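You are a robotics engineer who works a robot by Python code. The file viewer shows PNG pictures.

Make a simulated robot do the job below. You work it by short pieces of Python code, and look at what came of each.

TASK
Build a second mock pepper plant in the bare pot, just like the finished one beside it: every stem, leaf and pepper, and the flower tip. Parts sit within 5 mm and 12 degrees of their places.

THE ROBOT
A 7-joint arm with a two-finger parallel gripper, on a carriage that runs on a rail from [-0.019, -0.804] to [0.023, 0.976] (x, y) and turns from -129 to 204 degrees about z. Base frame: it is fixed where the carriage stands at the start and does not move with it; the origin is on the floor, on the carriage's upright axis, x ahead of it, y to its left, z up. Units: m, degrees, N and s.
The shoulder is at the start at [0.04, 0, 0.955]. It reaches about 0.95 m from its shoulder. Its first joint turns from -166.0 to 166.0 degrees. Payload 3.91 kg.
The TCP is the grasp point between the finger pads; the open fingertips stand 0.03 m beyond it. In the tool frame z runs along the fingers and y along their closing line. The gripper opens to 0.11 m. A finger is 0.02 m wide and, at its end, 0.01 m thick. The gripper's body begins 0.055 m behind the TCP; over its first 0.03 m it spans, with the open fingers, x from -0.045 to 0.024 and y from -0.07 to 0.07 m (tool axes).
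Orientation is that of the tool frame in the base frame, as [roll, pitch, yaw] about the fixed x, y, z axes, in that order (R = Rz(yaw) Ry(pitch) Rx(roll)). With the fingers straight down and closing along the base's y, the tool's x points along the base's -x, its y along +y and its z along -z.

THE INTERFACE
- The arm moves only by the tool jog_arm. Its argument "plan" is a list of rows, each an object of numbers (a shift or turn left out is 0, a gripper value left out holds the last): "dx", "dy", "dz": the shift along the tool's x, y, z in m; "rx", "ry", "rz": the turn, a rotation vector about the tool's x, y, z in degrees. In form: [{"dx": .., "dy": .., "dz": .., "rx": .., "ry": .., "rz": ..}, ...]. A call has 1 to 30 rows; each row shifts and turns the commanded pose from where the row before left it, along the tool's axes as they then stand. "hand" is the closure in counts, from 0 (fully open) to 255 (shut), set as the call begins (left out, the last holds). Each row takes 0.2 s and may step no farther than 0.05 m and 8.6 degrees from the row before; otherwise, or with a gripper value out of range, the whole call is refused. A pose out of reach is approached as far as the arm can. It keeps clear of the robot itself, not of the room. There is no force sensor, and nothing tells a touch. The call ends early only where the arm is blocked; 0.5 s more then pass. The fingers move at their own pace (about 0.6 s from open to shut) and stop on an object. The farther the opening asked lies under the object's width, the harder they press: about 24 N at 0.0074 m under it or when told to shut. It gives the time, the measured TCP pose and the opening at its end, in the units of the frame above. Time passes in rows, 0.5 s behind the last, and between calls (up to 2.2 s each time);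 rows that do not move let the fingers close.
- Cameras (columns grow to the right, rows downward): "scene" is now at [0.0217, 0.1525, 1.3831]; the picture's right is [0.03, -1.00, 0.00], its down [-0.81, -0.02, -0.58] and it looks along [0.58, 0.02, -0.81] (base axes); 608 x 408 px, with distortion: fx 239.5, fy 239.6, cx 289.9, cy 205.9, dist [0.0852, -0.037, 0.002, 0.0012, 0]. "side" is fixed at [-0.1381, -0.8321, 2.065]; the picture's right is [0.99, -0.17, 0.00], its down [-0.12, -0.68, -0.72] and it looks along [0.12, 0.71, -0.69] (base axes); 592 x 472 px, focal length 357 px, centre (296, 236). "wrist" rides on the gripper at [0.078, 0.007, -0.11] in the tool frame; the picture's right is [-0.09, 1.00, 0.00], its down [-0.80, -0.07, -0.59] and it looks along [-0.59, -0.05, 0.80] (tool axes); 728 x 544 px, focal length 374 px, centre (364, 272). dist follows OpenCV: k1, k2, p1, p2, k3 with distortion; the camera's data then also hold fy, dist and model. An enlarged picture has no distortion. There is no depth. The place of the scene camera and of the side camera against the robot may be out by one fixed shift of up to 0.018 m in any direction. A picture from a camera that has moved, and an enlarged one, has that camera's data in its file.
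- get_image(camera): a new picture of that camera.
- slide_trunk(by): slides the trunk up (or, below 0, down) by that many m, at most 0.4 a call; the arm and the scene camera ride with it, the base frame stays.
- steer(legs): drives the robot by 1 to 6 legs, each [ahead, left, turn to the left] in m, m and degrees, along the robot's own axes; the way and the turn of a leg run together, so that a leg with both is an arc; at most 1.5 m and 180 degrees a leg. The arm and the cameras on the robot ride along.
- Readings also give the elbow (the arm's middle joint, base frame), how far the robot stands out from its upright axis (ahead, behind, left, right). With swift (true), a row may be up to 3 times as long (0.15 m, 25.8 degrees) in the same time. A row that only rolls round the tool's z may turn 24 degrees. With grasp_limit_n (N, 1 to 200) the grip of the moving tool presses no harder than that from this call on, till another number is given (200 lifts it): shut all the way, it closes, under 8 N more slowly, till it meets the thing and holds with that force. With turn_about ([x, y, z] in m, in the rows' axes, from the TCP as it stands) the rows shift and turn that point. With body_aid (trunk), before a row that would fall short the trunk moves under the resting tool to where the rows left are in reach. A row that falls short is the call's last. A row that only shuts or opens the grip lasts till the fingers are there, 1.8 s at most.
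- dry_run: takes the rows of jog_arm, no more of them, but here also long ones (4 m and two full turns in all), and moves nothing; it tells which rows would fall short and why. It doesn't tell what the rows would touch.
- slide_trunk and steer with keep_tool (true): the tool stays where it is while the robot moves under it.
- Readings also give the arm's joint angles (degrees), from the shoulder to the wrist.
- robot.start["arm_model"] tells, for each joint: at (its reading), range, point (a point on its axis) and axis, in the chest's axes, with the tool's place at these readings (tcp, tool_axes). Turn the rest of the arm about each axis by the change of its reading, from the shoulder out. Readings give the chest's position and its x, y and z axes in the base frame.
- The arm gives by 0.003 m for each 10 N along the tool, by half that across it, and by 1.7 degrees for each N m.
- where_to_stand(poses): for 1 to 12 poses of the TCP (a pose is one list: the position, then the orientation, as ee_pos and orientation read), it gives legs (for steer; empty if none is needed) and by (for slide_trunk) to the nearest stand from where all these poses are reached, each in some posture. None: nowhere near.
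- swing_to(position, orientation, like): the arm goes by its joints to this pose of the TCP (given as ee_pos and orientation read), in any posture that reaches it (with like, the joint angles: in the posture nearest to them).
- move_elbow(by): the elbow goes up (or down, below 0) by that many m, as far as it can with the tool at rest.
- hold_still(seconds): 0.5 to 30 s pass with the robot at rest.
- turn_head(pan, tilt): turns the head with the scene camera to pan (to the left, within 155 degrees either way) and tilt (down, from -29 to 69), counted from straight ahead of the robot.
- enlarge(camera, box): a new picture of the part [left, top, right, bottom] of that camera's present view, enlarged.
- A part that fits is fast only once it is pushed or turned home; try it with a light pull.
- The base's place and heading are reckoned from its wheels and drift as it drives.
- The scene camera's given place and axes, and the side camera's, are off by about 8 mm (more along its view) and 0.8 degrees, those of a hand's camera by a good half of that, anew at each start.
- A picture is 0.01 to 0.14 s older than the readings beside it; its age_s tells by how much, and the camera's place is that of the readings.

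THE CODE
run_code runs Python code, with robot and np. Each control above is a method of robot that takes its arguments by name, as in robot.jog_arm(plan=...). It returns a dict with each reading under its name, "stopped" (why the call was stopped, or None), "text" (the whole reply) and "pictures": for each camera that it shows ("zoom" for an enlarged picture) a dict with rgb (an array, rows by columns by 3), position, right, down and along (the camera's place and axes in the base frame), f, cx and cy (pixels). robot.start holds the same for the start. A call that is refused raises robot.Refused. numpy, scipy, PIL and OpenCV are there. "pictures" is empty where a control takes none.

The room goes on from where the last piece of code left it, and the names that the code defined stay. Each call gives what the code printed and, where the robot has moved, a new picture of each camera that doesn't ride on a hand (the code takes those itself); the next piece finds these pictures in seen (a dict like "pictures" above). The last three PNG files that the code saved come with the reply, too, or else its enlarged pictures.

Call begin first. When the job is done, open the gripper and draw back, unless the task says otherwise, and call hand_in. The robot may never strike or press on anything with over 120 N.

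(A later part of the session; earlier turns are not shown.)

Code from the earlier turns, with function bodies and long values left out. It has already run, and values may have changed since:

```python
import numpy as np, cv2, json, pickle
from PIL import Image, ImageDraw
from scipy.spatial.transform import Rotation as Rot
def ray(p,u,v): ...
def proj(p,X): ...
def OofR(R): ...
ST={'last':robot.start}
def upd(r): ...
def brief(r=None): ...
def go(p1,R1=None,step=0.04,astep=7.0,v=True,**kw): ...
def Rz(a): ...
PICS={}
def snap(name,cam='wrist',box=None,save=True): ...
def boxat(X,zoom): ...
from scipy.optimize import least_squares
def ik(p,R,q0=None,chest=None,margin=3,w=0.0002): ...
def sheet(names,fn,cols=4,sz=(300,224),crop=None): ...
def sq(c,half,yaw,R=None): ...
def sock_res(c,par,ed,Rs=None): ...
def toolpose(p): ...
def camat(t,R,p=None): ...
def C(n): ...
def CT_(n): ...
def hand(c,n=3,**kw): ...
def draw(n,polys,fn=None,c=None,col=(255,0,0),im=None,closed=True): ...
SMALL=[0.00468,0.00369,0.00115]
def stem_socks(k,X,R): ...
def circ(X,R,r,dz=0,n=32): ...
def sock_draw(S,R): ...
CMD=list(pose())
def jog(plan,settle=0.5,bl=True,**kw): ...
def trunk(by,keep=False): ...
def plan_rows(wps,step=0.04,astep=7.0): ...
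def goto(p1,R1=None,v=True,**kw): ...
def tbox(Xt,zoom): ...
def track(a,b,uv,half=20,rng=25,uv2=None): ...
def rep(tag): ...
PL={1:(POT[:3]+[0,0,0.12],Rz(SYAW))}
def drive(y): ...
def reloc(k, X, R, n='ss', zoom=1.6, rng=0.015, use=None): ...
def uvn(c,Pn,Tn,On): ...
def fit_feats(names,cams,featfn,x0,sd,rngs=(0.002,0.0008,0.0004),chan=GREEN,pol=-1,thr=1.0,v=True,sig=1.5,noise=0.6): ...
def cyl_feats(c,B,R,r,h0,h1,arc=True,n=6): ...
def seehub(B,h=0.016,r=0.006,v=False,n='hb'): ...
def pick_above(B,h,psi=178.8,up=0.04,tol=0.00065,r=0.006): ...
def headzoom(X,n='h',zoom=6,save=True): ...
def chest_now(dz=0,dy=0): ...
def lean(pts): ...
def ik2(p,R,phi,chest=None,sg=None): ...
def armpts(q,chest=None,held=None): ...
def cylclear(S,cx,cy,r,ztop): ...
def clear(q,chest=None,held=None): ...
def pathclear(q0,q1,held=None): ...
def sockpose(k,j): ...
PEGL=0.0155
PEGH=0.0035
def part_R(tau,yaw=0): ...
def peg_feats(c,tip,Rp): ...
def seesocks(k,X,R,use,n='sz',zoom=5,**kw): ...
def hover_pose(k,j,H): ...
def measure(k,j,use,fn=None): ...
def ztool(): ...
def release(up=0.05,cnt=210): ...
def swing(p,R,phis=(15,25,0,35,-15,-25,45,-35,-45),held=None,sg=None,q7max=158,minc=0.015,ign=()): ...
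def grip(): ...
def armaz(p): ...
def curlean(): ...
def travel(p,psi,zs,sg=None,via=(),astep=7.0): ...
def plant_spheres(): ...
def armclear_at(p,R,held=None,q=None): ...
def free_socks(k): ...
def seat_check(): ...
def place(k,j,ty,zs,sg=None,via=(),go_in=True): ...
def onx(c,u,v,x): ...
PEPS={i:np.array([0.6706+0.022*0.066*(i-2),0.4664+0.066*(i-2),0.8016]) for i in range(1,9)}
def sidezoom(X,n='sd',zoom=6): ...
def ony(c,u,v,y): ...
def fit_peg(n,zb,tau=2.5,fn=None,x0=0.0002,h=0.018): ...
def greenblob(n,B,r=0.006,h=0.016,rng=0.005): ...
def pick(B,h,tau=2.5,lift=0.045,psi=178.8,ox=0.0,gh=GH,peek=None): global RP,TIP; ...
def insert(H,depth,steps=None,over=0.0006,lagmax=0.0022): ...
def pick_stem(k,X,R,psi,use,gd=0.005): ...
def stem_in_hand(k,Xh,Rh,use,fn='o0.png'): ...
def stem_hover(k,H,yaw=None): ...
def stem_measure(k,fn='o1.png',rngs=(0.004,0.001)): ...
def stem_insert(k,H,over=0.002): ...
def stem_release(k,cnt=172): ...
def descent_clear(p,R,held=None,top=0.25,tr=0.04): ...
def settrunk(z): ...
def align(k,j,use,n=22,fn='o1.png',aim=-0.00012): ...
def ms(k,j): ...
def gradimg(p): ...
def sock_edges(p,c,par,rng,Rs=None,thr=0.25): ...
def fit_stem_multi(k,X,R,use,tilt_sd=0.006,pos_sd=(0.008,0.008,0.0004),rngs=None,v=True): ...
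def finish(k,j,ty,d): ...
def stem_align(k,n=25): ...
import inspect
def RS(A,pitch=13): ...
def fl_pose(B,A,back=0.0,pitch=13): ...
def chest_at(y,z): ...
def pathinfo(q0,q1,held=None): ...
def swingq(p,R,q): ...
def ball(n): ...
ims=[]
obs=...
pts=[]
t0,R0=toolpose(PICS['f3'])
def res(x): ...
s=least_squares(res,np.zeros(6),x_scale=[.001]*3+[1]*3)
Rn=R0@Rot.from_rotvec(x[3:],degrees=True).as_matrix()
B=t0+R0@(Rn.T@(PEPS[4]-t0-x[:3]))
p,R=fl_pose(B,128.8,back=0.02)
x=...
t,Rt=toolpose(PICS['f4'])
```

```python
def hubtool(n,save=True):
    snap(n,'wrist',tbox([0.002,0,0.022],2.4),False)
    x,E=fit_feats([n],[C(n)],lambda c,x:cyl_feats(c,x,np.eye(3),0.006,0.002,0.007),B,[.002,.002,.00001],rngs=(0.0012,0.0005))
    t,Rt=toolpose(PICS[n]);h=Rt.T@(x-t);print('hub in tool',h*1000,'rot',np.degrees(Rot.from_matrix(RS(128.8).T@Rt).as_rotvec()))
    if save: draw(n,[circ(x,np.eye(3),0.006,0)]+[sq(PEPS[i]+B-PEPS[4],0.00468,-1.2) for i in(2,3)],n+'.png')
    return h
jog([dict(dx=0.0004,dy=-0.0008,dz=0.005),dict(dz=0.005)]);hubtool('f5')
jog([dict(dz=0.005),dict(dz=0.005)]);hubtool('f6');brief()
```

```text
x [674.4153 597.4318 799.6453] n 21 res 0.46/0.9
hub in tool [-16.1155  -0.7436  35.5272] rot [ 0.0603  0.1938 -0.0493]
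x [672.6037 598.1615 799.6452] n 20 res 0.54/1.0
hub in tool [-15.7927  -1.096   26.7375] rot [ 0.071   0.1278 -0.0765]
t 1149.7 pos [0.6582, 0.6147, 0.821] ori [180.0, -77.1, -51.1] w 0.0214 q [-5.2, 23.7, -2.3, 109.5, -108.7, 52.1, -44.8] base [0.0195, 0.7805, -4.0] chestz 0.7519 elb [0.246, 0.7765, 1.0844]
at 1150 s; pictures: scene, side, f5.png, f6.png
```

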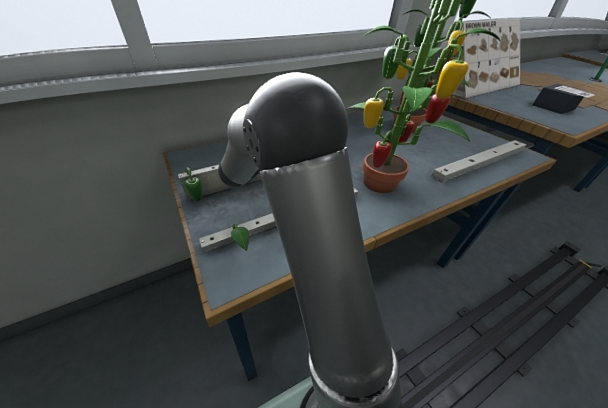

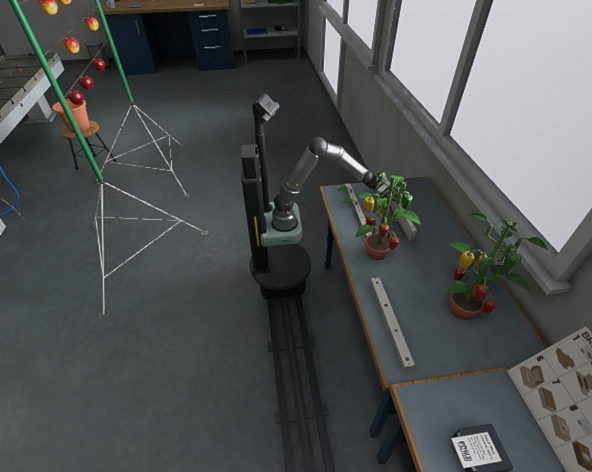

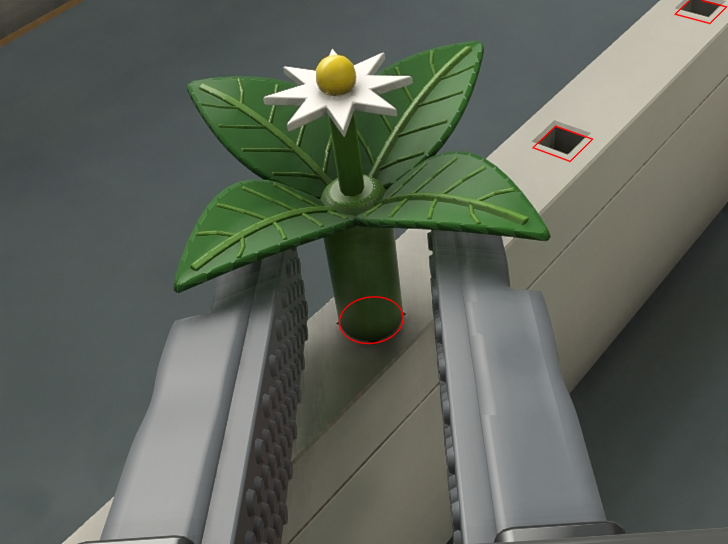

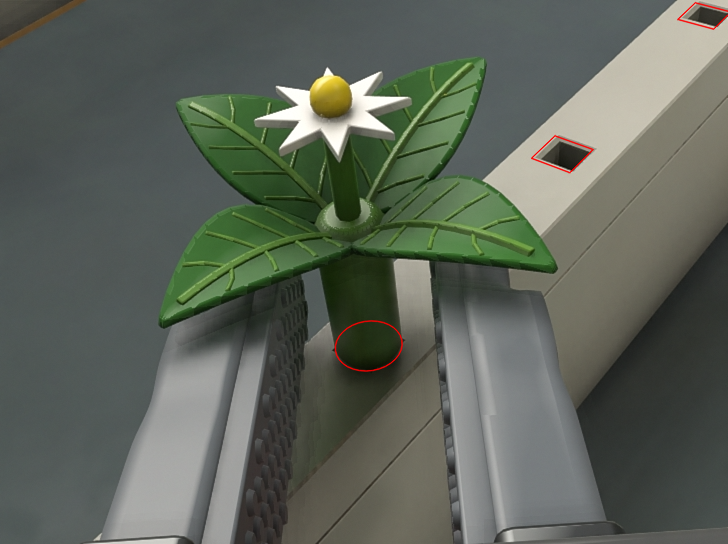

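```python
want=np.array([-0.015,0,0.0245]);h=np.array([-0.0158,-0.0011,0.0267])
for i in range(6):
    e=h-want
    if abs(e[1])<0.00045 and abs(e[0])<0.0011 and abs(e[2])<0.0012: break
    e=np.clip(e*0.9,-0.002,0.002)
    jog([dict(dx=float(e[0]),dy=float(e[1]),dz=float(e[2]))]);h=hubtool('f7')
brief()
```

```text
x [674.9522 598.3551 799.6454] n 20 res 0.37/0.9
hub in tool [-14.9003   0.0239  24.0763] rot [0.0749 0.1733 0.0288]
t 1150.7 pos [0.6623, 0.6133, 0.8199] ori [180.0, -77.1, -51.1] w 0.0214 q [-5.0, 24.2, -2.4, 109.0, -108.9, 52.0, -44.6] base [0.0195, 0.7805, -4.0] chestz 0.7519 elb [0.2485, 0.7752, 1.0803]
at 1151 s; pictures: scene, side, f7.png
```

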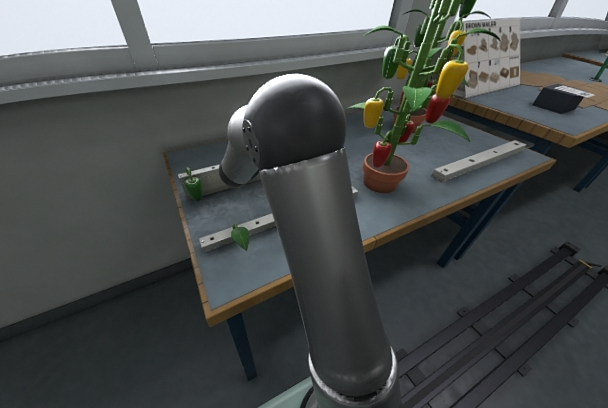

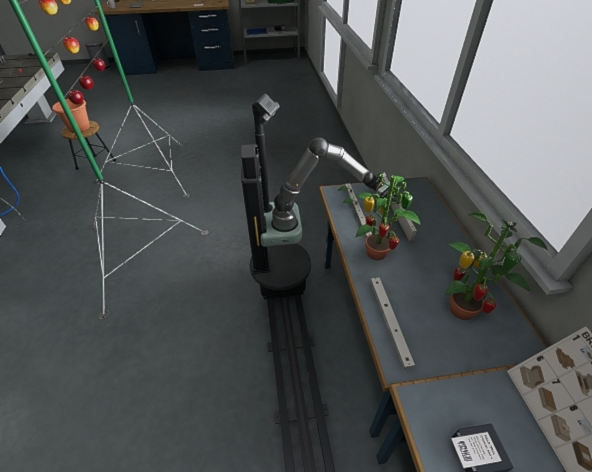

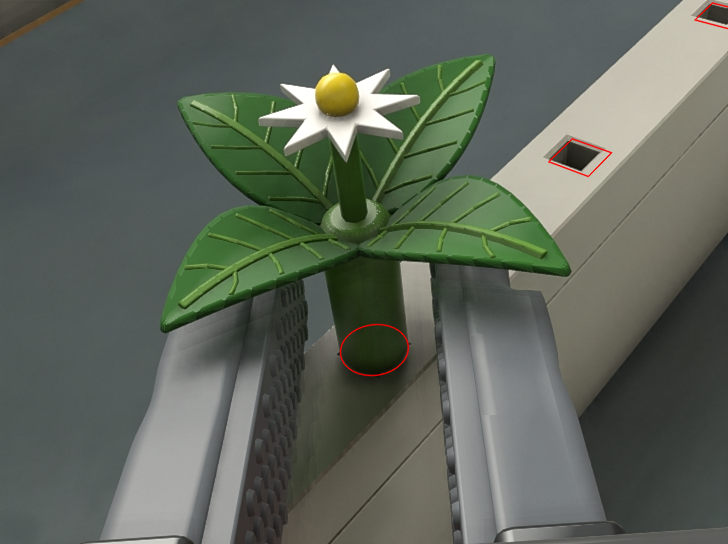

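```python
w=grip();print('width',w)
FB=tbox([0.002,0,0.022],2.4);snap('g0','wrist',FB)
for i in range(1,4): snap('gr%d'%i,'wrist',boxat(PEPS[i]+B-PEPS[4],6),False)
PB=tbox([-0.032,0,0.029],6)
snap('p0','wrist',PB,False)
trunk(0.005);snap('p5','wrist',PB,False);snap('g5','wrist',FB,False)
print('flower shift px',track('g0','g5',(337,95),30)[0].round(1))
sheet(['p0','p5'],'o1.png',cols=2,sz=(728,544))
```

```text
width 0.0107
flower shift px [-0. -0.]
at 1155 s; pictures: scene, side, g0.png, o1.png
```

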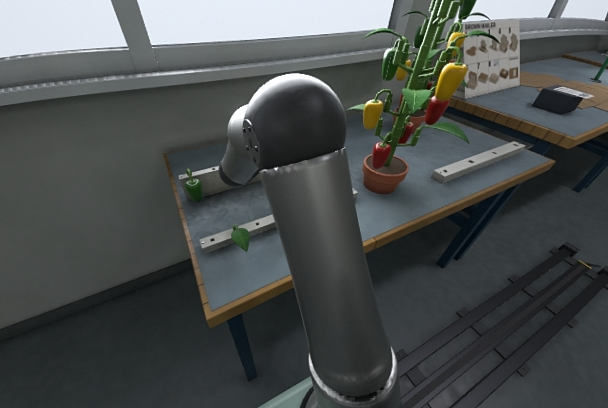

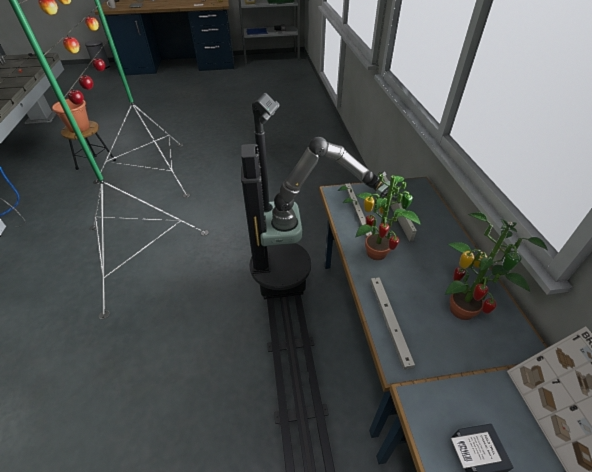

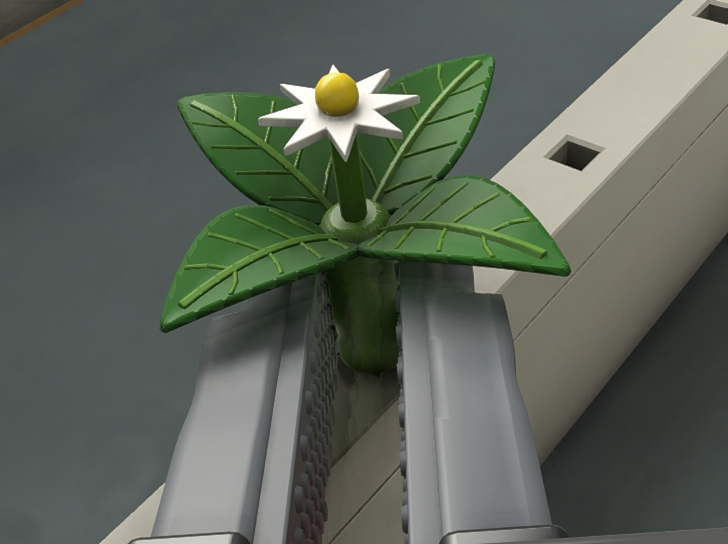

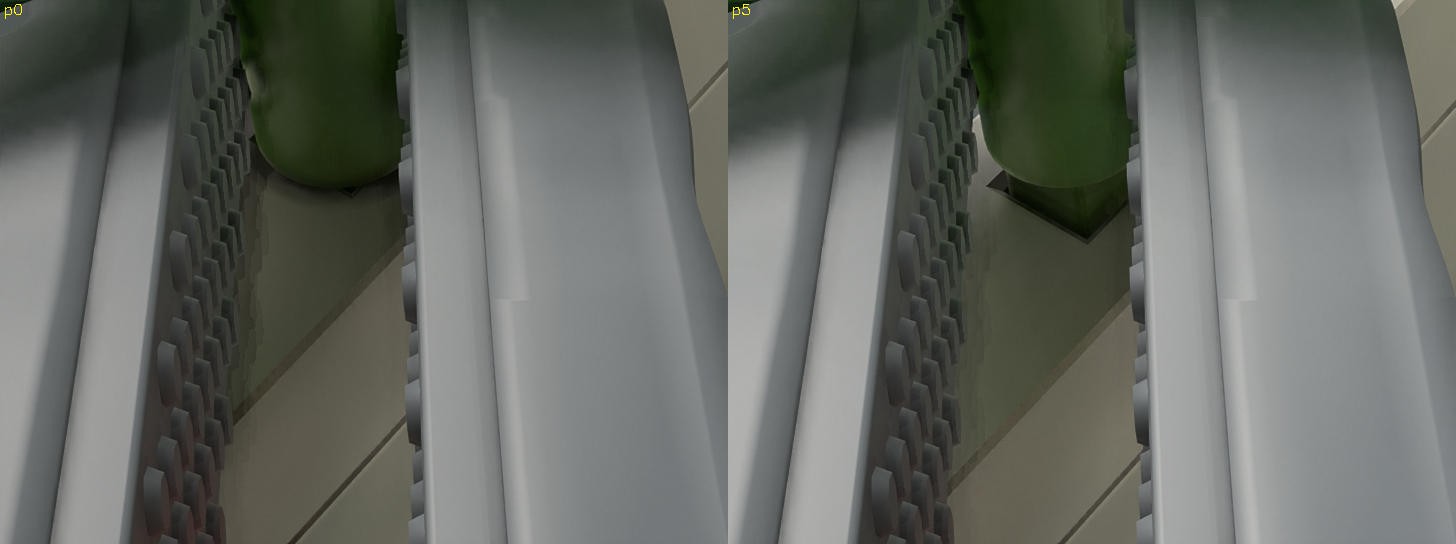

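```python
hh=0.005
for h_ in (0.010,0.0155,0.019,0.023,0.028,0.034):
    trunk(h_-hh);hh=h_;n='p%d'%round(h_*1000);snap(n,'wrist',PB,False)
    if h_==0.028:
        for i in range(1,4): snap('hr%d'%i,'wrist',boxat(PEPS[i]+B-PEPS[4],6),False)
snap('g34','wrist',FB,False);print('flower shift px',track('g0','g34',(337,95),30)[0].round(1))
ims=[np.clip(PICS[n]['rgb'][:,182:546].astype(float)*1.6,0,255).astype(np.uint8) for n in('p10','p16','p19','p23','p28','p34')]
Image.fromarray(np.vstack([np.hstack(ims[:3]),np.hstack(ims[3:])])).save('o1.png')
```

```text
flower shift px [ 0. -0.]
at 1158 s; pictures: scene, side, o1.png
```

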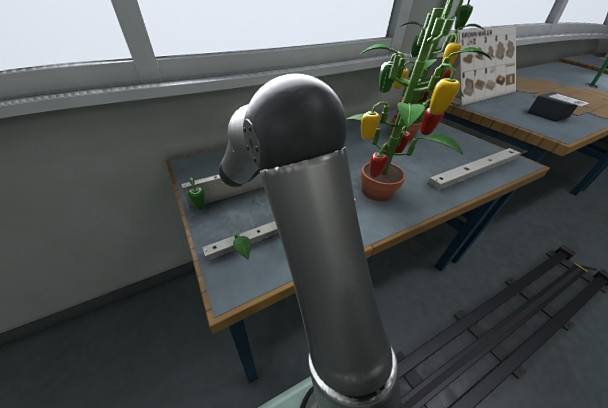

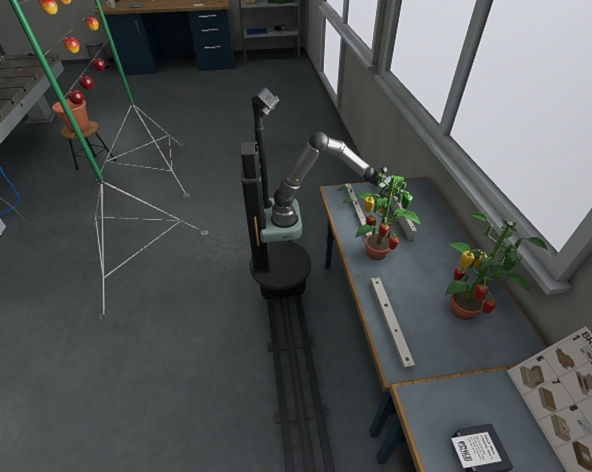

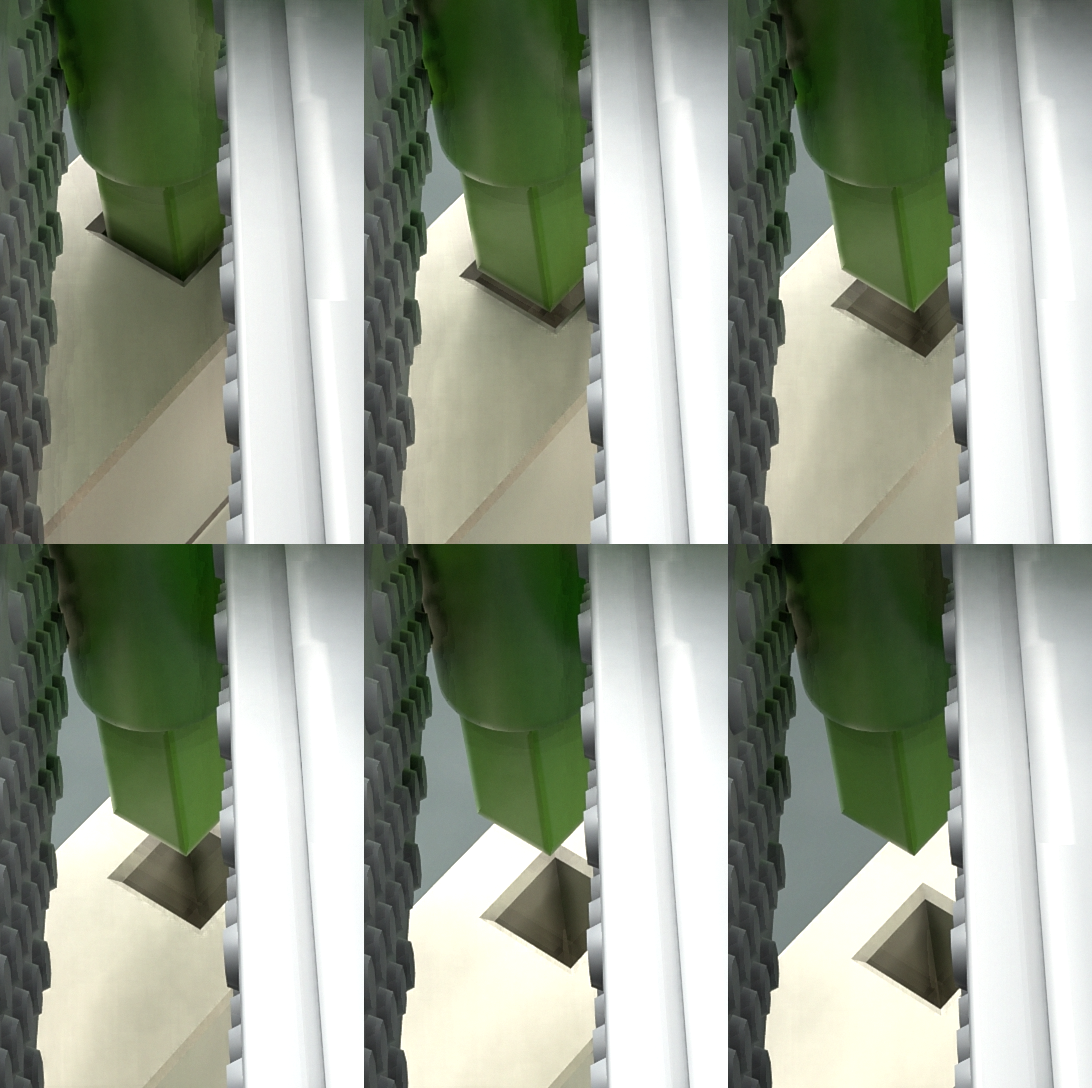

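```python
def rackpose(names):
    t0,R0=toolpose(PICS[names[0][0]]);x=np.r_[PEPS[4]-B,0,0,0]
    def cam(x,n): return camat(t0+x[:3],R0@Rot.from_rotvec(x[3:],degrees=True).as_matrix(),PICS[n])
    for rg in (25,8):
        E=[]
        for n,i in names:
            par=np.r_[PEPS[i],-1.2,SMALL];ed=sock_edges(PICS[n],cam(x,n),par,rg,None,0.05);E.append((n,par,ed))
        print([len(e[2]) for e in E])
        def res(x): return np.r_[np.concatenate([sock_res(cam(x,n),par,ed)/0.7 for n,par,ed in E if ed]),x[3:]/0.25]
        s=least_squares(res,x,x_scale=[.001]*3+[1]*3,loss='soft_l1',f_scale=1.5);x=s.x
    print('x',x[:3]*1000,x[3:],'res',np.median(abs(s.fun)),abs(s.fun).max())
    return t0+x[:3],R0@Rot.from_rotvec(x[3:],degrees=True).as_matrix()
tt,Rt=rackpose([('p28',4),('hr1',1),('hr2',2),('hr3',3)])
TIP=Rt.T@(PEPS[4]+[0,0,0.028-PEGL]-tt);RP=Rt.T@Rz(88.8);print('TIP',TIP*1000, 'base',(TIP+RP[:,2]*PEGL)*1000)
ims=[]
for n,dz in(('p23',-0.005),('p28',0),('p34',0.006)):
    c=camat(tt+[0,0,dz],Rt,PICS[n]);im=draw(n,sock_draw([np.r_[PEPS[4],-1.2,SMALL]],np.eye(3)),c=c)
    im=draw(n,[sq(TIP,PEGH,0,RP),circ(TIP,RP,0.006,PEGL)],c=CT_(n),col=(0,255,255),im=im);ims.append(cv2.resize(im[100:500,230:460],None,fx=2,fy=2,interpolation=cv2.INTER_CUBIC))
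Image.fromarray(np.hstack(ims)).save('o1.png')
```

```text
[5, 7, 6, 4]
[7, 6, 6, 4]
x [ 1.4283 -0.9946  0.7363] [-0.1009  0.0394 -0.1718] res 0.8648257820920334 4.960103038664513
TIP [-28.0038   0.5261  25.1028] base [-12.8894   0.61    21.6682]
at 1158 s; pictures: o1.png
```

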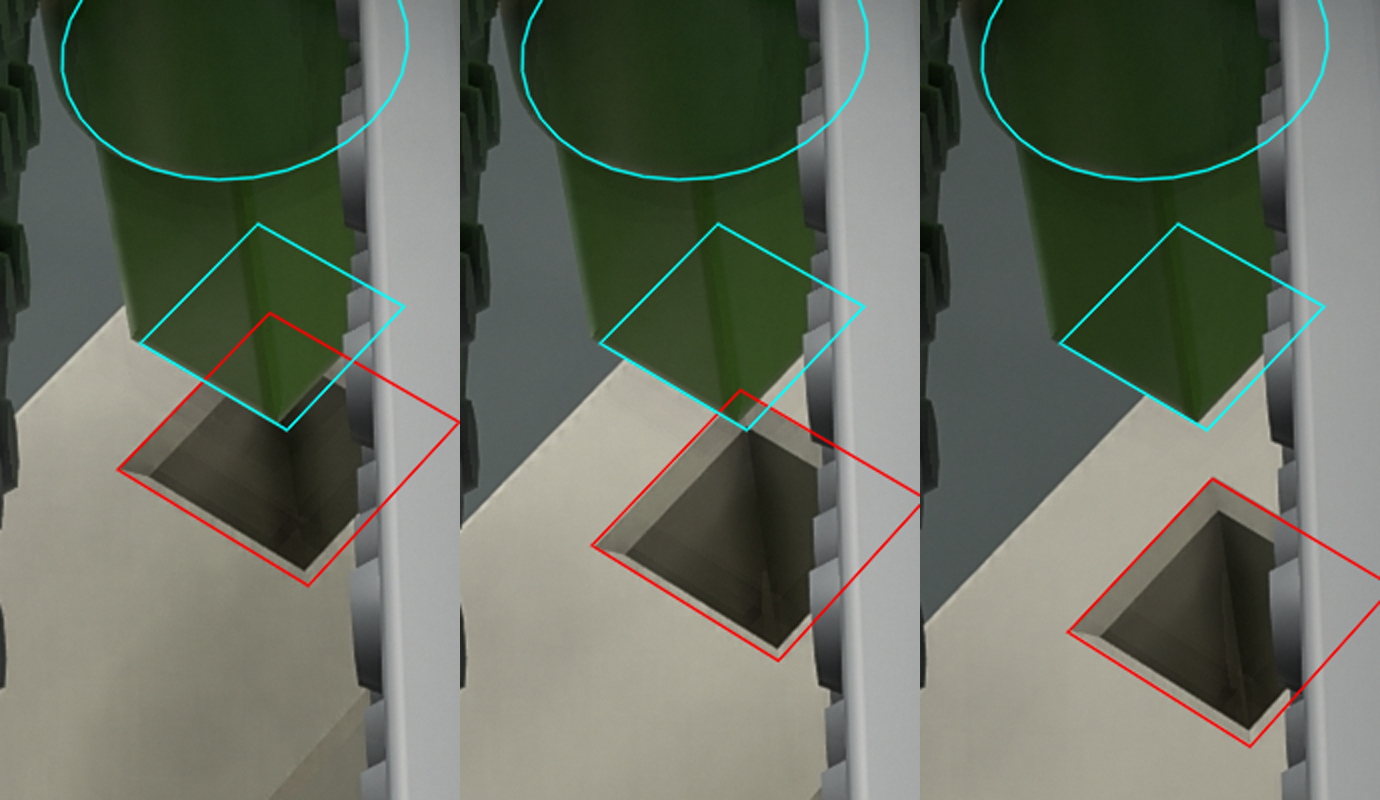

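```python
for h_ in (0.042,0.050):
    trunk(h_-hh);hh=h_;n='p%d'%round(h_*1000);snap(n,'wrist',tbox([-0.05,0,0.032],6),False)
fr=[('p19',0.019),('p23',0.023),('p28',0.028),('p34',0.034),('p42',0.042),('p50',0.05)]
x=np.zeros(3);par=np.r_[PEPS[4],-1.2,SMALL]
def vis_edges(n,c,ed,ymin=-0.0052,ymax=0.0046):
    # drop edge points hidden by the closed fingers
    ct=CT_(n);out=[]
    for w,i,e in ed:
        ok=[]
        for u,v in e:
            o,d=ray(ct,u,v);ys=[(o+d*(xx-o[0])/d[0]) for xx in(0.01,-0.01)]
            ok.append(all(ymin<q[1]<ymax or q[2]>0.031 for q in ys))
        if sum(ok)>=3: out.append((w,i,e[np.array(ok)]))
    return out
E=[]
for n,h_ in fr:
    c=camat(tt+[0,0,h_-0.028],Rt,PICS[n]);ed=vis_edges(n,c,sock_edges(PICS[n],c,par,8,None,0.02));E.append((n,h_,ed));print(n,[(w,i,len(e)) for w,i,e in ed])
def res(x): return np.concatenate([sock_res(camat(tt+x+[0,0,h_-0.028],Rt,PICS[n]),par,ed) for n,h_,ed in E[1:] if ed])
s=least_squares(res,x,x_scale=.001,loss='soft_l1',f_scale=0.7);print(s.x*1000,np.median(abs(s.fun)),s.fun.round(1))
TIP2=Rt.T@(PEPS[4]+[0,0,0.028-PEGL]-tt-s.x);print(TIP2*1000,TIP*1000)
ims=[]
for n,h_ in fr[3:]:
    c=camat(tt+s.x+[0,0,h_-0.028],Rt,PICS[n]);im=draw(n,sock_draw([par],np.eye(3)),c=c);ims.append(im[:,182:546])
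Image.fromarray(np.hstack(ims)).save('o1.png')
```

```text
p19 [(1, 0, 5), (0, 0, 5)]
p23 [(1, 0, 5), (0, 0, 5), (1, 3, 4)]
p28 [(1, 0, 5), (0, 0, 5), (1, 3, 5), (0, 3, 5)]
p34 [(1, 0, 5), (0, 0, 5), (1, 3, 5), (0, 3, 5)]
p42 [(1, 0, 5), (0, 0, 5), (1, 3, 5), (0, 3, 5)]
p50 [(0, 0, 3), (0, 3, 4)]
[-1.471   1.3137  2.5275] 1.3688482381189968 [ -0.3  -0.3  -0.   -0.2   4.    3.9   0.9   0.8   0.9   1.    1.3   1.4  -2.6  -2.7  -0.2  -0.2  -0.1  -0.1   2.    2.1  -1.6  -1.8   0.1   0.1   0.2   0.
   1.8   1.7  -1.9  -1.8  -2.   -2.  -15.1 -15.1]
[-30.0356   0.1908  27.5599] [-28.0038   0.5261  25.1028]
at 1160 s; pictures: scene, side, o1.png
```

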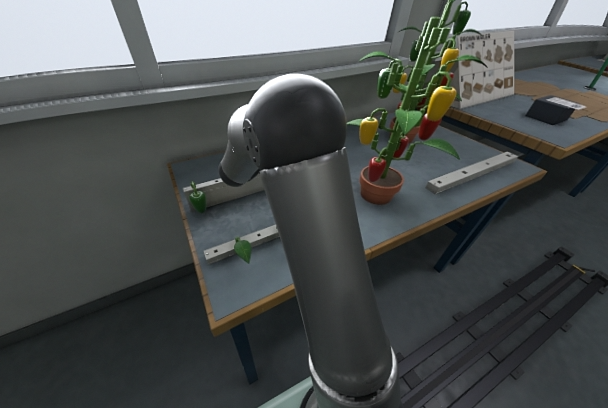

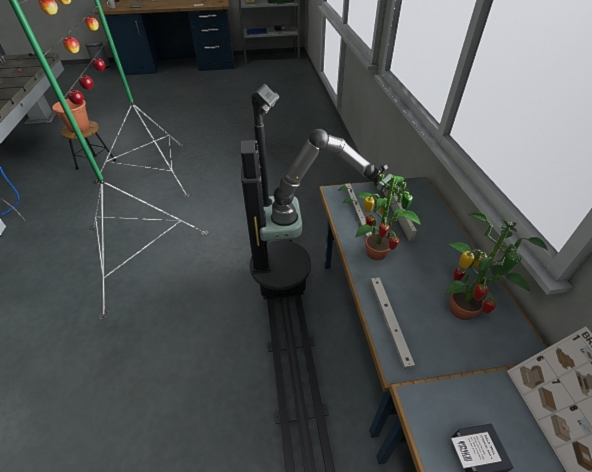

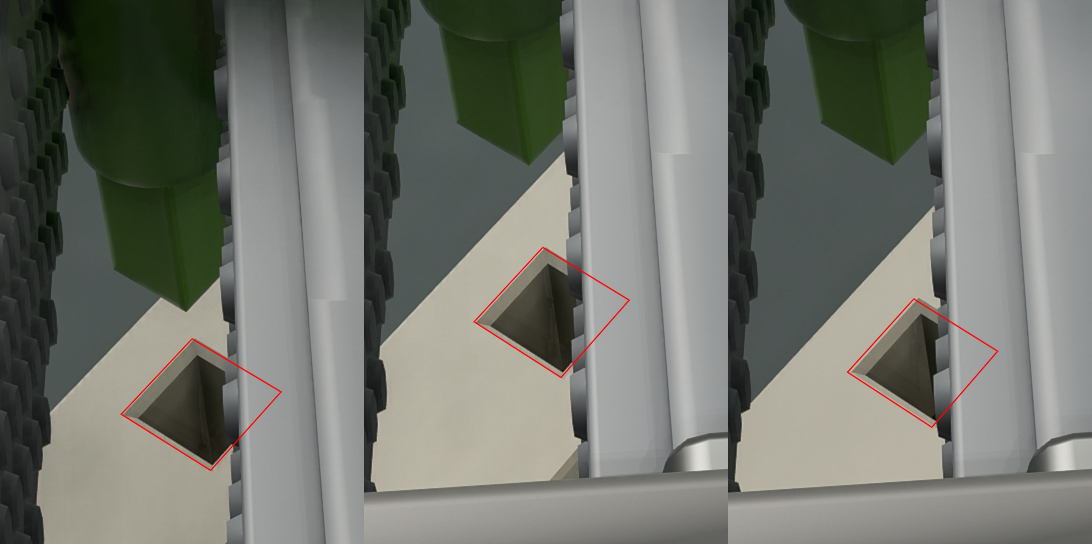

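```python
TIP=TIP2.copy();ct=CT_('p34');Q=sq(TIP,PEGH,0,RP);print(proj(ct,Q).round(1),'seen left (296,269) bottom (368,311)')
trunk(0.15);trunk(1.12-ST['last']['chest position'][2]);upd(robot.hold_still(seconds=0.5));brief()
def fl_hover(H,X=None):
    X=PL[4][0] if X is None else X
    Rt=Rz(112.0)@RP.T
    return X+[0,0,H]-Rt@TIP,Rt
p,R=fl_hover(0.08);print(p,OofR(R),np.degrees(Rot.from_matrix(RS(152).T@R).as_rotvec()))
q0=np.array(ST['last']['joint angles']);q,e=ik(p,R,[56,5,0,112,-70,-33,-120]);print(q.round(0),e)
pathinfo(q0,q)
```

```text
[[371.3 314.9]
 [428.7 254.4]
 [357.  213.8]
 [299.3 272.4]] seen left (296,269) bottom (368,311)
t 1165.5 pos [0.6624, 0.6142, 1.1878] ori [-179.9, -77.2, -51.1] w 0.0107 q [-4.9, 24.1, -2.2, 108.9, -108.7, 52.1, -44.8] base [0.0195, 0.7805, -4.0] chestz 1.1197 elb [0.2486, 0.7739, 1.4503]  
[0.4464 0.3366 1.3015] [178.6006 -77.1938 -26.589 ] [-0.0241  0.1977 -0.3127]
[  55.    5.    0.  115.  -65.  -33. -127.] 9.10605680079637e-06
0.00 [0.662 0.613 1.188] toolz [ 0.61 -0.76 -0.22] toolx [ 0.14 -0.17  0.98] plant 0.190 low 1.157 xmax 0.699
0.12 [0.64  0.559 1.173] toolz [ 0.57 -0.74 -0.37] toolx [ 0.27 -0.26  0.93] plant 0.131 low 1.150 xmax 0.677
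0.25 [0.616 0.514 1.164] toolz [ 0.54 -0.68 -0.49] toolx [ 0.37 -0.33  0.87] plant 0.082 low 1.140 xmax 0.652
0.38 [0.592 0.477 1.163] toolz [ 0.56 -0.61 -0.57] toolx [ 0.42 -0.38  0.82] plant 0.046 low 1.138 xmax 0.628
0.50 [0.568 0.445 1.172] toolz [ 0.6  -0.54 -0.59] toolx [ 0.44 -0.39  0.8 ] plant 0.033 low 1.147 xmax 0.604
0.62 [0.543 0.415 1.191] toolz [ 0.67 -0.48 -0.57] toolx [ 0.43 -0.38  0.82] plant 0.042 low 1.166 xmax 0.579
0.75 [0.517 0.387 1.219] toolz [ 0.74 -0.45 -0.5 ] toolx [ 0.38 -0.32  0.87] plant 0.035 low 1.195 xmax 0.553
0.88 [0.485 0.361 1.257] toolz [ 0.81 -0.44 -0.38] toolx [ 0.3  -0.23  0.92] plant 0.053 low 1.235 xmax 0.521
1.00 [0.446 0.337 1.301] toolz [ 0.86 -0.46 -0.22] toolx [ 0.2  -0.1   0.98] plant 0.096 low 1.270 xmax 0.483
at 1165 s; pictures: scene, side
```

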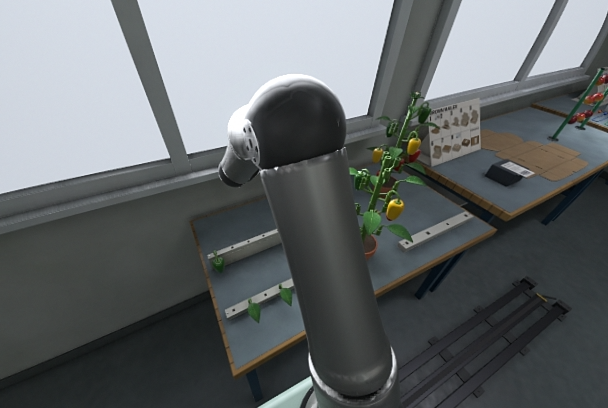

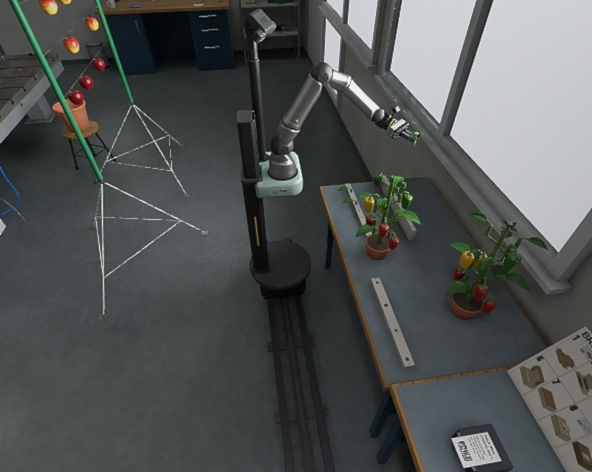

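```python
TIP=TIP+[0,-0.00022,0]+RP[:,2]*0.00035;print(proj(ct,sq(TIP,PEGH,0,RP)).round(1))
print(robot.dry_run(plan=plan_rows([(np.array([0.60,0.62,1.36]),CMD[1])],0.5,60))['text'])
go([0.60,0.62,1.36],step=0.03)
p,R=fl_hover(0.14)
q0=np.array(ST['last']['joint angles']);q,e=ik(p,R,[56,5,0,112,-70,-33,-120]);print(q.round(0),e)
pathinfo(q0,q)
```

```text
[[368.  312.3]
 [425.6 251.7]
 [353.8 211.1]
 [295.9 269.8]]
every row is in reach
t 1168.0 pos [0.5976, 0.6214, 1.356] ori [179.9, -77.0, -51.5] w 0.0107 q [-5.7, 4.2, -1.4, 106.7, -90.3, 50.2, -73.4] base [0.0195, 0.7805, -4.0] chestz 1.1197 elb [0.1225, 0.7751, 1.4964]  
[  55.    2.    1.  108.  -80.  -30. -110.] 1.6626820012727544e-05
0.00 [0.598 0.623 1.357] toolz [ 0.61 -0.76 -0.22] toolx [ 0.14 -0.17  0.97] plant 0.283 low 1.326 xmax 0.635
0.12 [0.598 0.577 1.346] toolz [ 0.63 -0.72 -0.28] toolx [ 0.2  -0.2   0.96] plant 0.249 low 1.318 xmax 0.635
0.25 [0.592 0.534 1.337] toolz [ 0.65 -0.68 -0.33] toolx [ 0.24 -0.22  0.95] plant 0.221 low 1.313 xmax 0.629
0.38 [0.58  0.493 1.332] toolz [ 0.68 -0.64 -0.35] toolx [ 0.27 -0.23  0.94] plant 0.197 low 1.310 xmax 0.618
0.50 [0.564 0.454 1.33 ] toolz [ 0.72 -0.59 -0.36] toolx [ 0.28 -0.23  0.93] plant 0.167 low 1.310 xmax 0.601
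0.62 [0.542 0.419 1.333] toolz [ 0.75 -0.55 -0.35] toolx [ 0.28 -0.21  0.94] plant 0.147 low 1.312 xmax 0.579
0.75 [0.515 0.388 1.339] toolz [ 0.79 -0.52 -0.33] toolx [ 0.27 -0.19  0.95] plant 0.141 low 1.315 xmax 0.552
0.88 [0.483 0.36  1.348] toolz [ 0.83 -0.49 -0.28] toolx [ 0.24 -0.15  0.96] plant 0.143 low 1.321 xmax 0.520
1.00 [0.446 0.336 1.361] toolz [ 0.86 -0.46 -0.22] toolx [ 0.2  -0.1   0.98] plant 0.156 low 1.329 xmax 0.483
at 1168 s; pictures: scene, side
```

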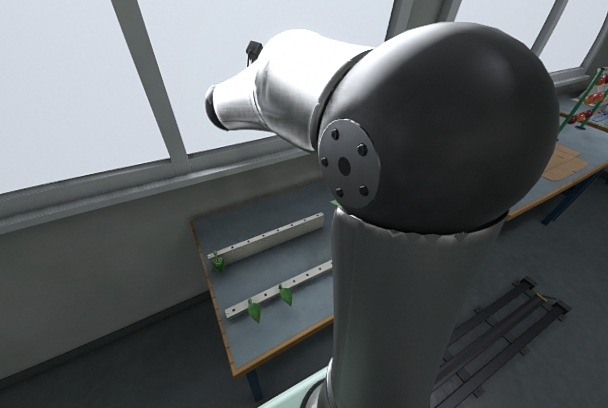

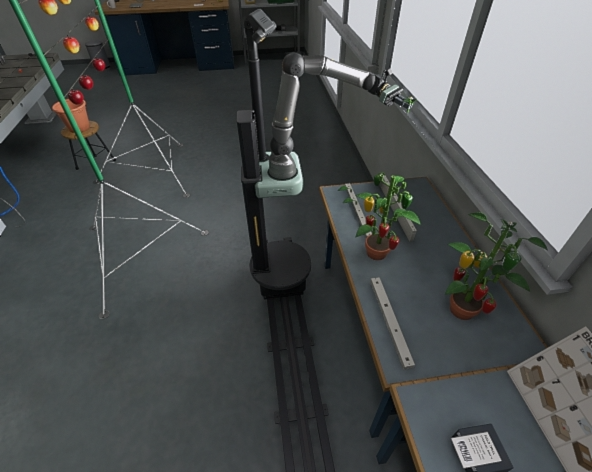

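```python
swingq(p,R,q)
p,R=fl_hover(0.06);print(descent_clear(p-[0,0,0.035],R,top=0.06))
goto(p,R,step=0.02)
snap('a0','wrist',tbox([-0.03,0,0.03],1.8),False)
draw('a0',sock_draw(stem_socks(4,*PL[4]),PL[4][1]),'a0.png')
snap('g9','wrist',FB,False);print('flower shift px',track('g0','g9',(337,95),30)[0].round(1))
sidezoom(PL[4][0]+[0,0,0.03]);
```

```text
Traceback (most recent call last):
  File "code147", line 1, in <module>
    swingq(p,R,q)
    ~~~~~~^^^^^^^
  File "code132", line 2, in swingq
    r=upd(robot.swing_to(position=[float(a) for a in p],orientation=[float(a) for a in OofR(R)],like=[float(a) for a in q]))
          ~~~~~~~~~~~~~~^^^^^^^^^^^^^^^^^^^^^^^^^^^^^^^^^^^^^^^^^^^^^^^^^^^^^^^^^^^^^^^^^^^^^^^^^^^^^^^^^^^^^^^^^^^^^^^^^^^
Refused: it found no way there; nothing moved
at 1168 s; pictures: scene, side
```

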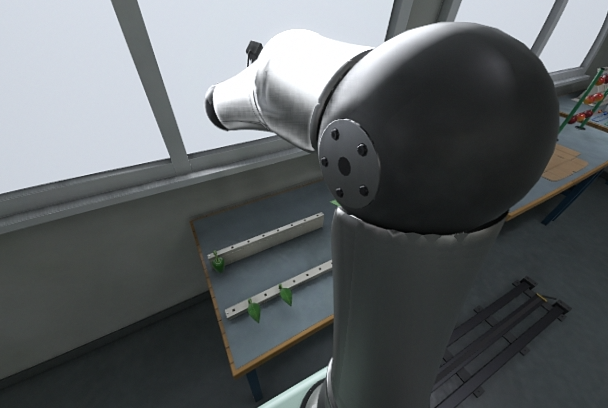

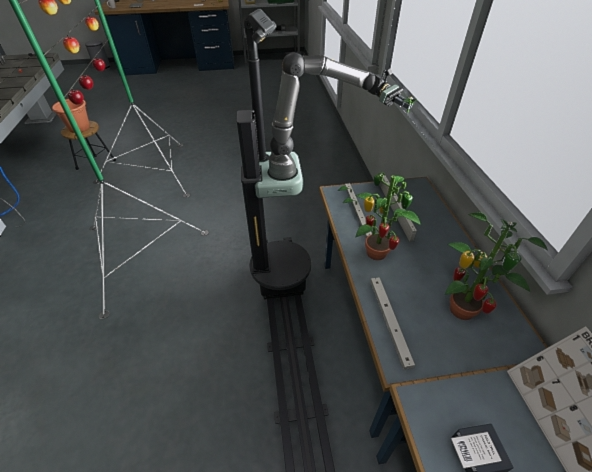

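```python
for H in (0.14,0.10):
    p,R=fl_hover(H);print(H,robot.dry_run(plan=plan_rows([(p,R)],0.05,8))['text'])
print(robot.where_to_stand(poses=[[*map(float,fl_hover(H)[0]),*map(float,OofR(R))] for H in(0.1,0.0)])['text'])
```

```text
0.14 every row is in reach
0.1 every row is in reach
legs: []
by: 0.0
at 1168 s; pictures: scene, side
```

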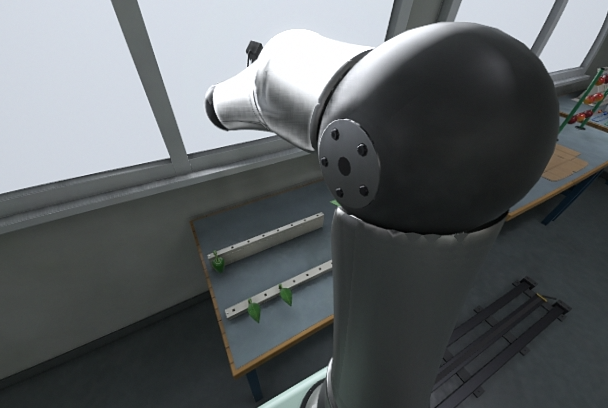

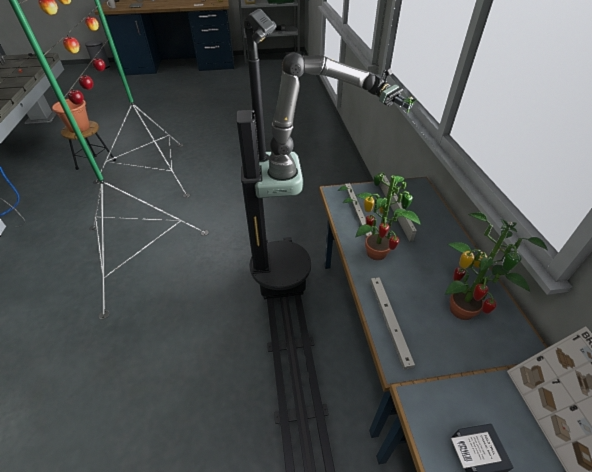

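```python
p,R=fl_hover(0.14);go(p,R,step=0.015,astep=2)
snap('g9','wrist',FB,False);print('flower shift px',track('g0','g9',(337,95),30)[0].round(1))
snap('a0','wrist');
```

```text
t 1173.6 pos [0.4501, 0.3355, 1.3646] ori [178.9, -76.9, -26.9] w 0.0107 q [-51.7, -28.3, -84.2, 107.5, -165.0, -0.7, -44.3] base [0.0195, 0.7805, -4.0] chestz 1.1197 elb [-0.0297, 0.6176, 1.4588]  
flower shift px [ 0.1 -0.4]
at 1174 s; pictures: scene, side, a0.png
```

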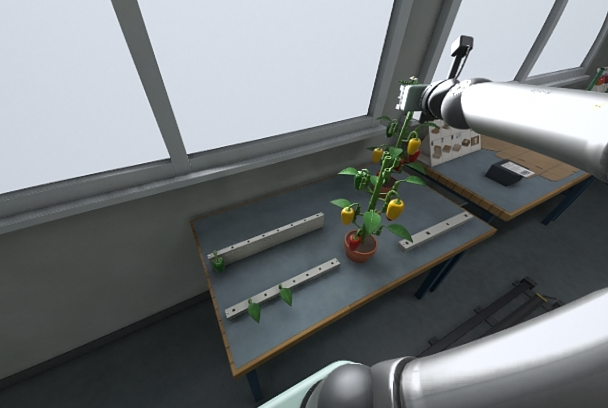

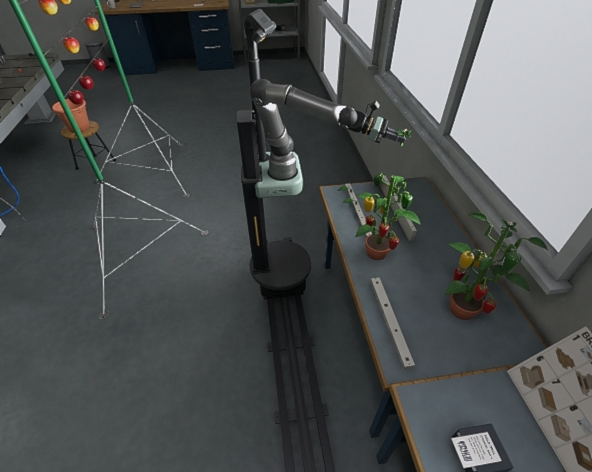

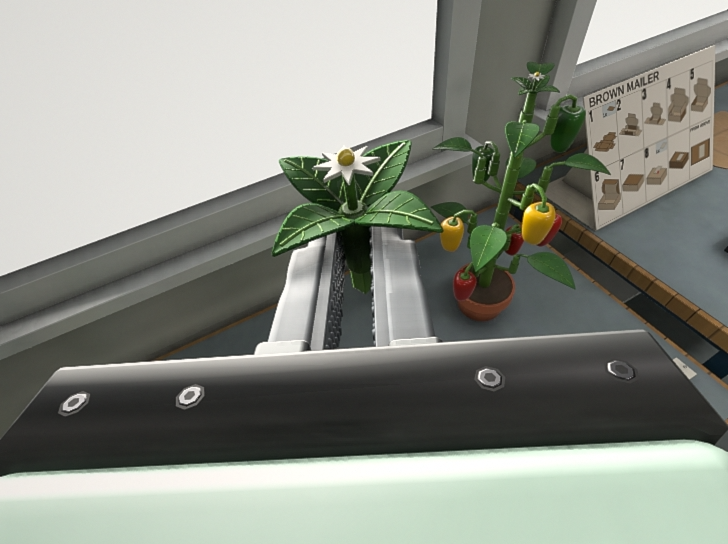

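```python
drive(0.90)
p,R=fl_hover(0.13)
q0=np.array(ST['last']['joint angles']);q,e=ik(p,R,[66,20,3,95,-80,-36,-112]);print(q.round(0),e)
pathinfo(q0,q)
```

```text
t 1175.7 pos [0.4536, 0.4556, 1.3639] ori [178.8, -77.0, -26.7] w 0.0107 q [-51.7, -28.3, -84.2, 107.5, -165.0, -0.7, -44.3] base [0.0207, 0.8954, -3.8] chestz 1.1186 elb [-0.0304, 0.7363, 1.4572]  
[  64.   18.    3.   90.  -89.  -36. -103.] 1.3051645133017158e-05
0.00 [0.453 0.455 1.362] toolz [ 0.86 -0.46 -0.23] toolx [ 0.2  -0.1   0.97] plant 0.183 low 1.331 xmax 0.490
0.12 [0.426 0.461 1.419] toolz [ 0.84 -0.51 -0.2 ] toolx [ 0.21 -0.03  0.98] plant 0.238 low 1.381 xmax 0.463
0.25 [0.418 0.474 1.453] toolz [ 0.82 -0.55 -0.19] toolx [0.24 0.02 0.97] plant 0.276 low 1.412 xmax 0.455
0.38 [0.426 0.481 1.465] toolz [ 0.8  -0.56 -0.21] toolx [0.29 0.06 0.95] plant 0.290 low 1.423 xmax 0.463
0.50 [0.444 0.477 1.457] toolz [ 0.8  -0.55 -0.25] toolx [0.34 0.07 0.94] plant 0.282 low 1.416 xmax 0.480
0.62 [0.462 0.459 1.434] toolz [ 0.8  -0.53 -0.29] toolx [0.36 0.05 0.93] plant 0.253 low 1.396 xmax 0.498
0.75 [0.472 0.427 1.403] toolz [ 0.81 -0.49 -0.31] toolx [0.36 0.01 0.93] plant 0.212 low 1.369 xmax 0.508
0.88 [0.468 0.385 1.373] toolz [ 0.84 -0.47 -0.29] toolx [ 0.31 -0.04  0.95] plant 0.171 low 1.342 xmax 0.504
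1.00 [0.446 0.336 1.351] toolz [ 0.86 -0.46 -0.22] toolx [ 0.2  -0.1   0.98] plant 0.146 low 1.319 xmax 0.483
at 1176 s; pictures: scene, side
```

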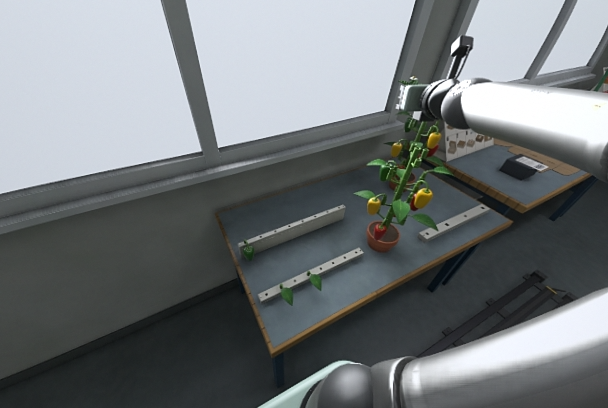

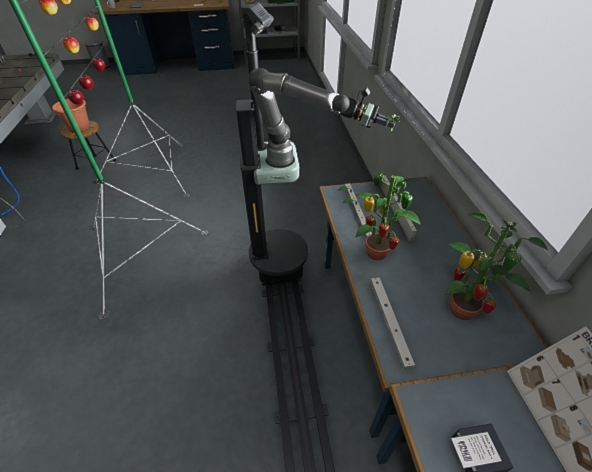

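```python
try:
    swingq(p,R,q)
except robot.Refused as e: print('refused',e)
snap('g9','wrist',FB,False);print('flower shift px',track('g0','g9',(337,95),30)[0].round(1))
```

```text
t 1181.2 pos [0.4467, 0.3366, 1.3505] ori [178.6, -77.0, -26.3] w 0.0107 q [62.9, 18.0, 0.9, 89.5, -88.6, -36.6, -102.3] base [0.0207, 0.8954, -3.8] chestz 1.1186 elb [0.1234, 0.7514, 1.4665]  
flower shift px [-0.  -0.1]
at 1181 s; pictures: scene, side, 2315_zoom.png
```

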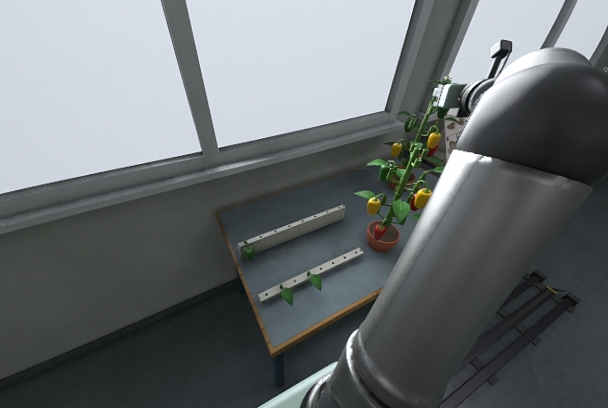

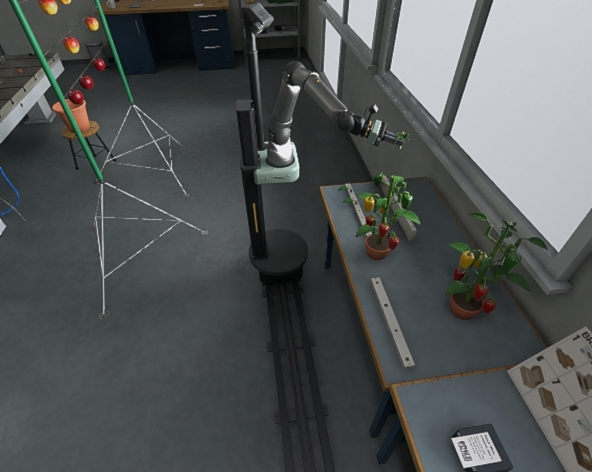

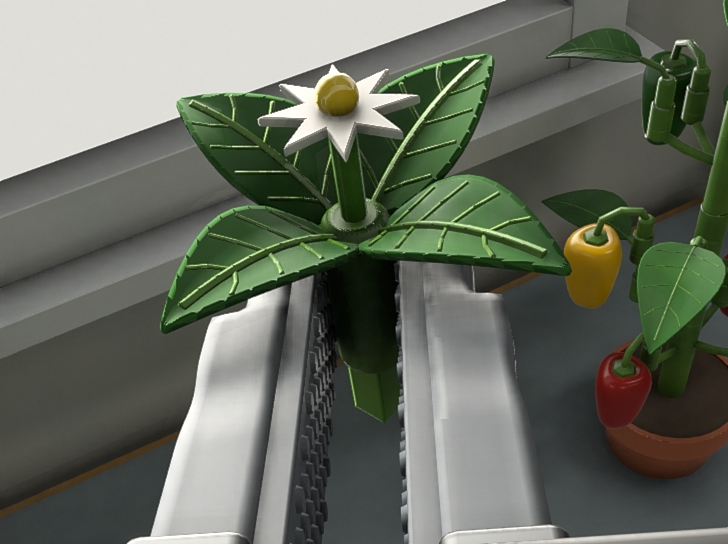

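```python
p,R=fl_hover(0.07);print(descent_clear(p-[0,0,0.05],R,top=0.06))
goto(p,R,step=0.015);trunk(-0.045);brief()
snap('a0','wrist',tbox([-0.03,0,0.03],2.2),False)
draw('a0',sock_draw(stem_socks(4,*PL[4]),PL[4][1]),'a0.png')
snap('a1','wrist',PB)
sidezoom(PL[4][0]+[0,0,0.02]);
```

```text
{'arm': 0.084, 'hand': 0.05, 'fingers': 0.037, 'ik': -0.0}
t 1184.4 pos [0.4456, 0.3364, 1.2925] ori [178.5, -77.2, -26.7] w 0.0107 q [63.1, 20.4, 1.4, 95.9, -76.7, -37.1, -117.1] base [0.0207, 0.8954, -3.8] chestz 1.1186 elb [0.1279, 0.74, 1.4627]  
t 1185.5 pos [0.4463, 0.3349, 1.248] ori [178.5, -77.1, -26.7] w 0.0107 q [63.5, 20.4, 1.9, 95.8, -76.9, -36.9, -116.9] base [0.0207, 0.8954, -3.8] chestz 1.0747 elb [0.129, 0.7397, 1.4197]
at 1186 s; pictures: scene, side, a0.png, a1.png, sd.png
```

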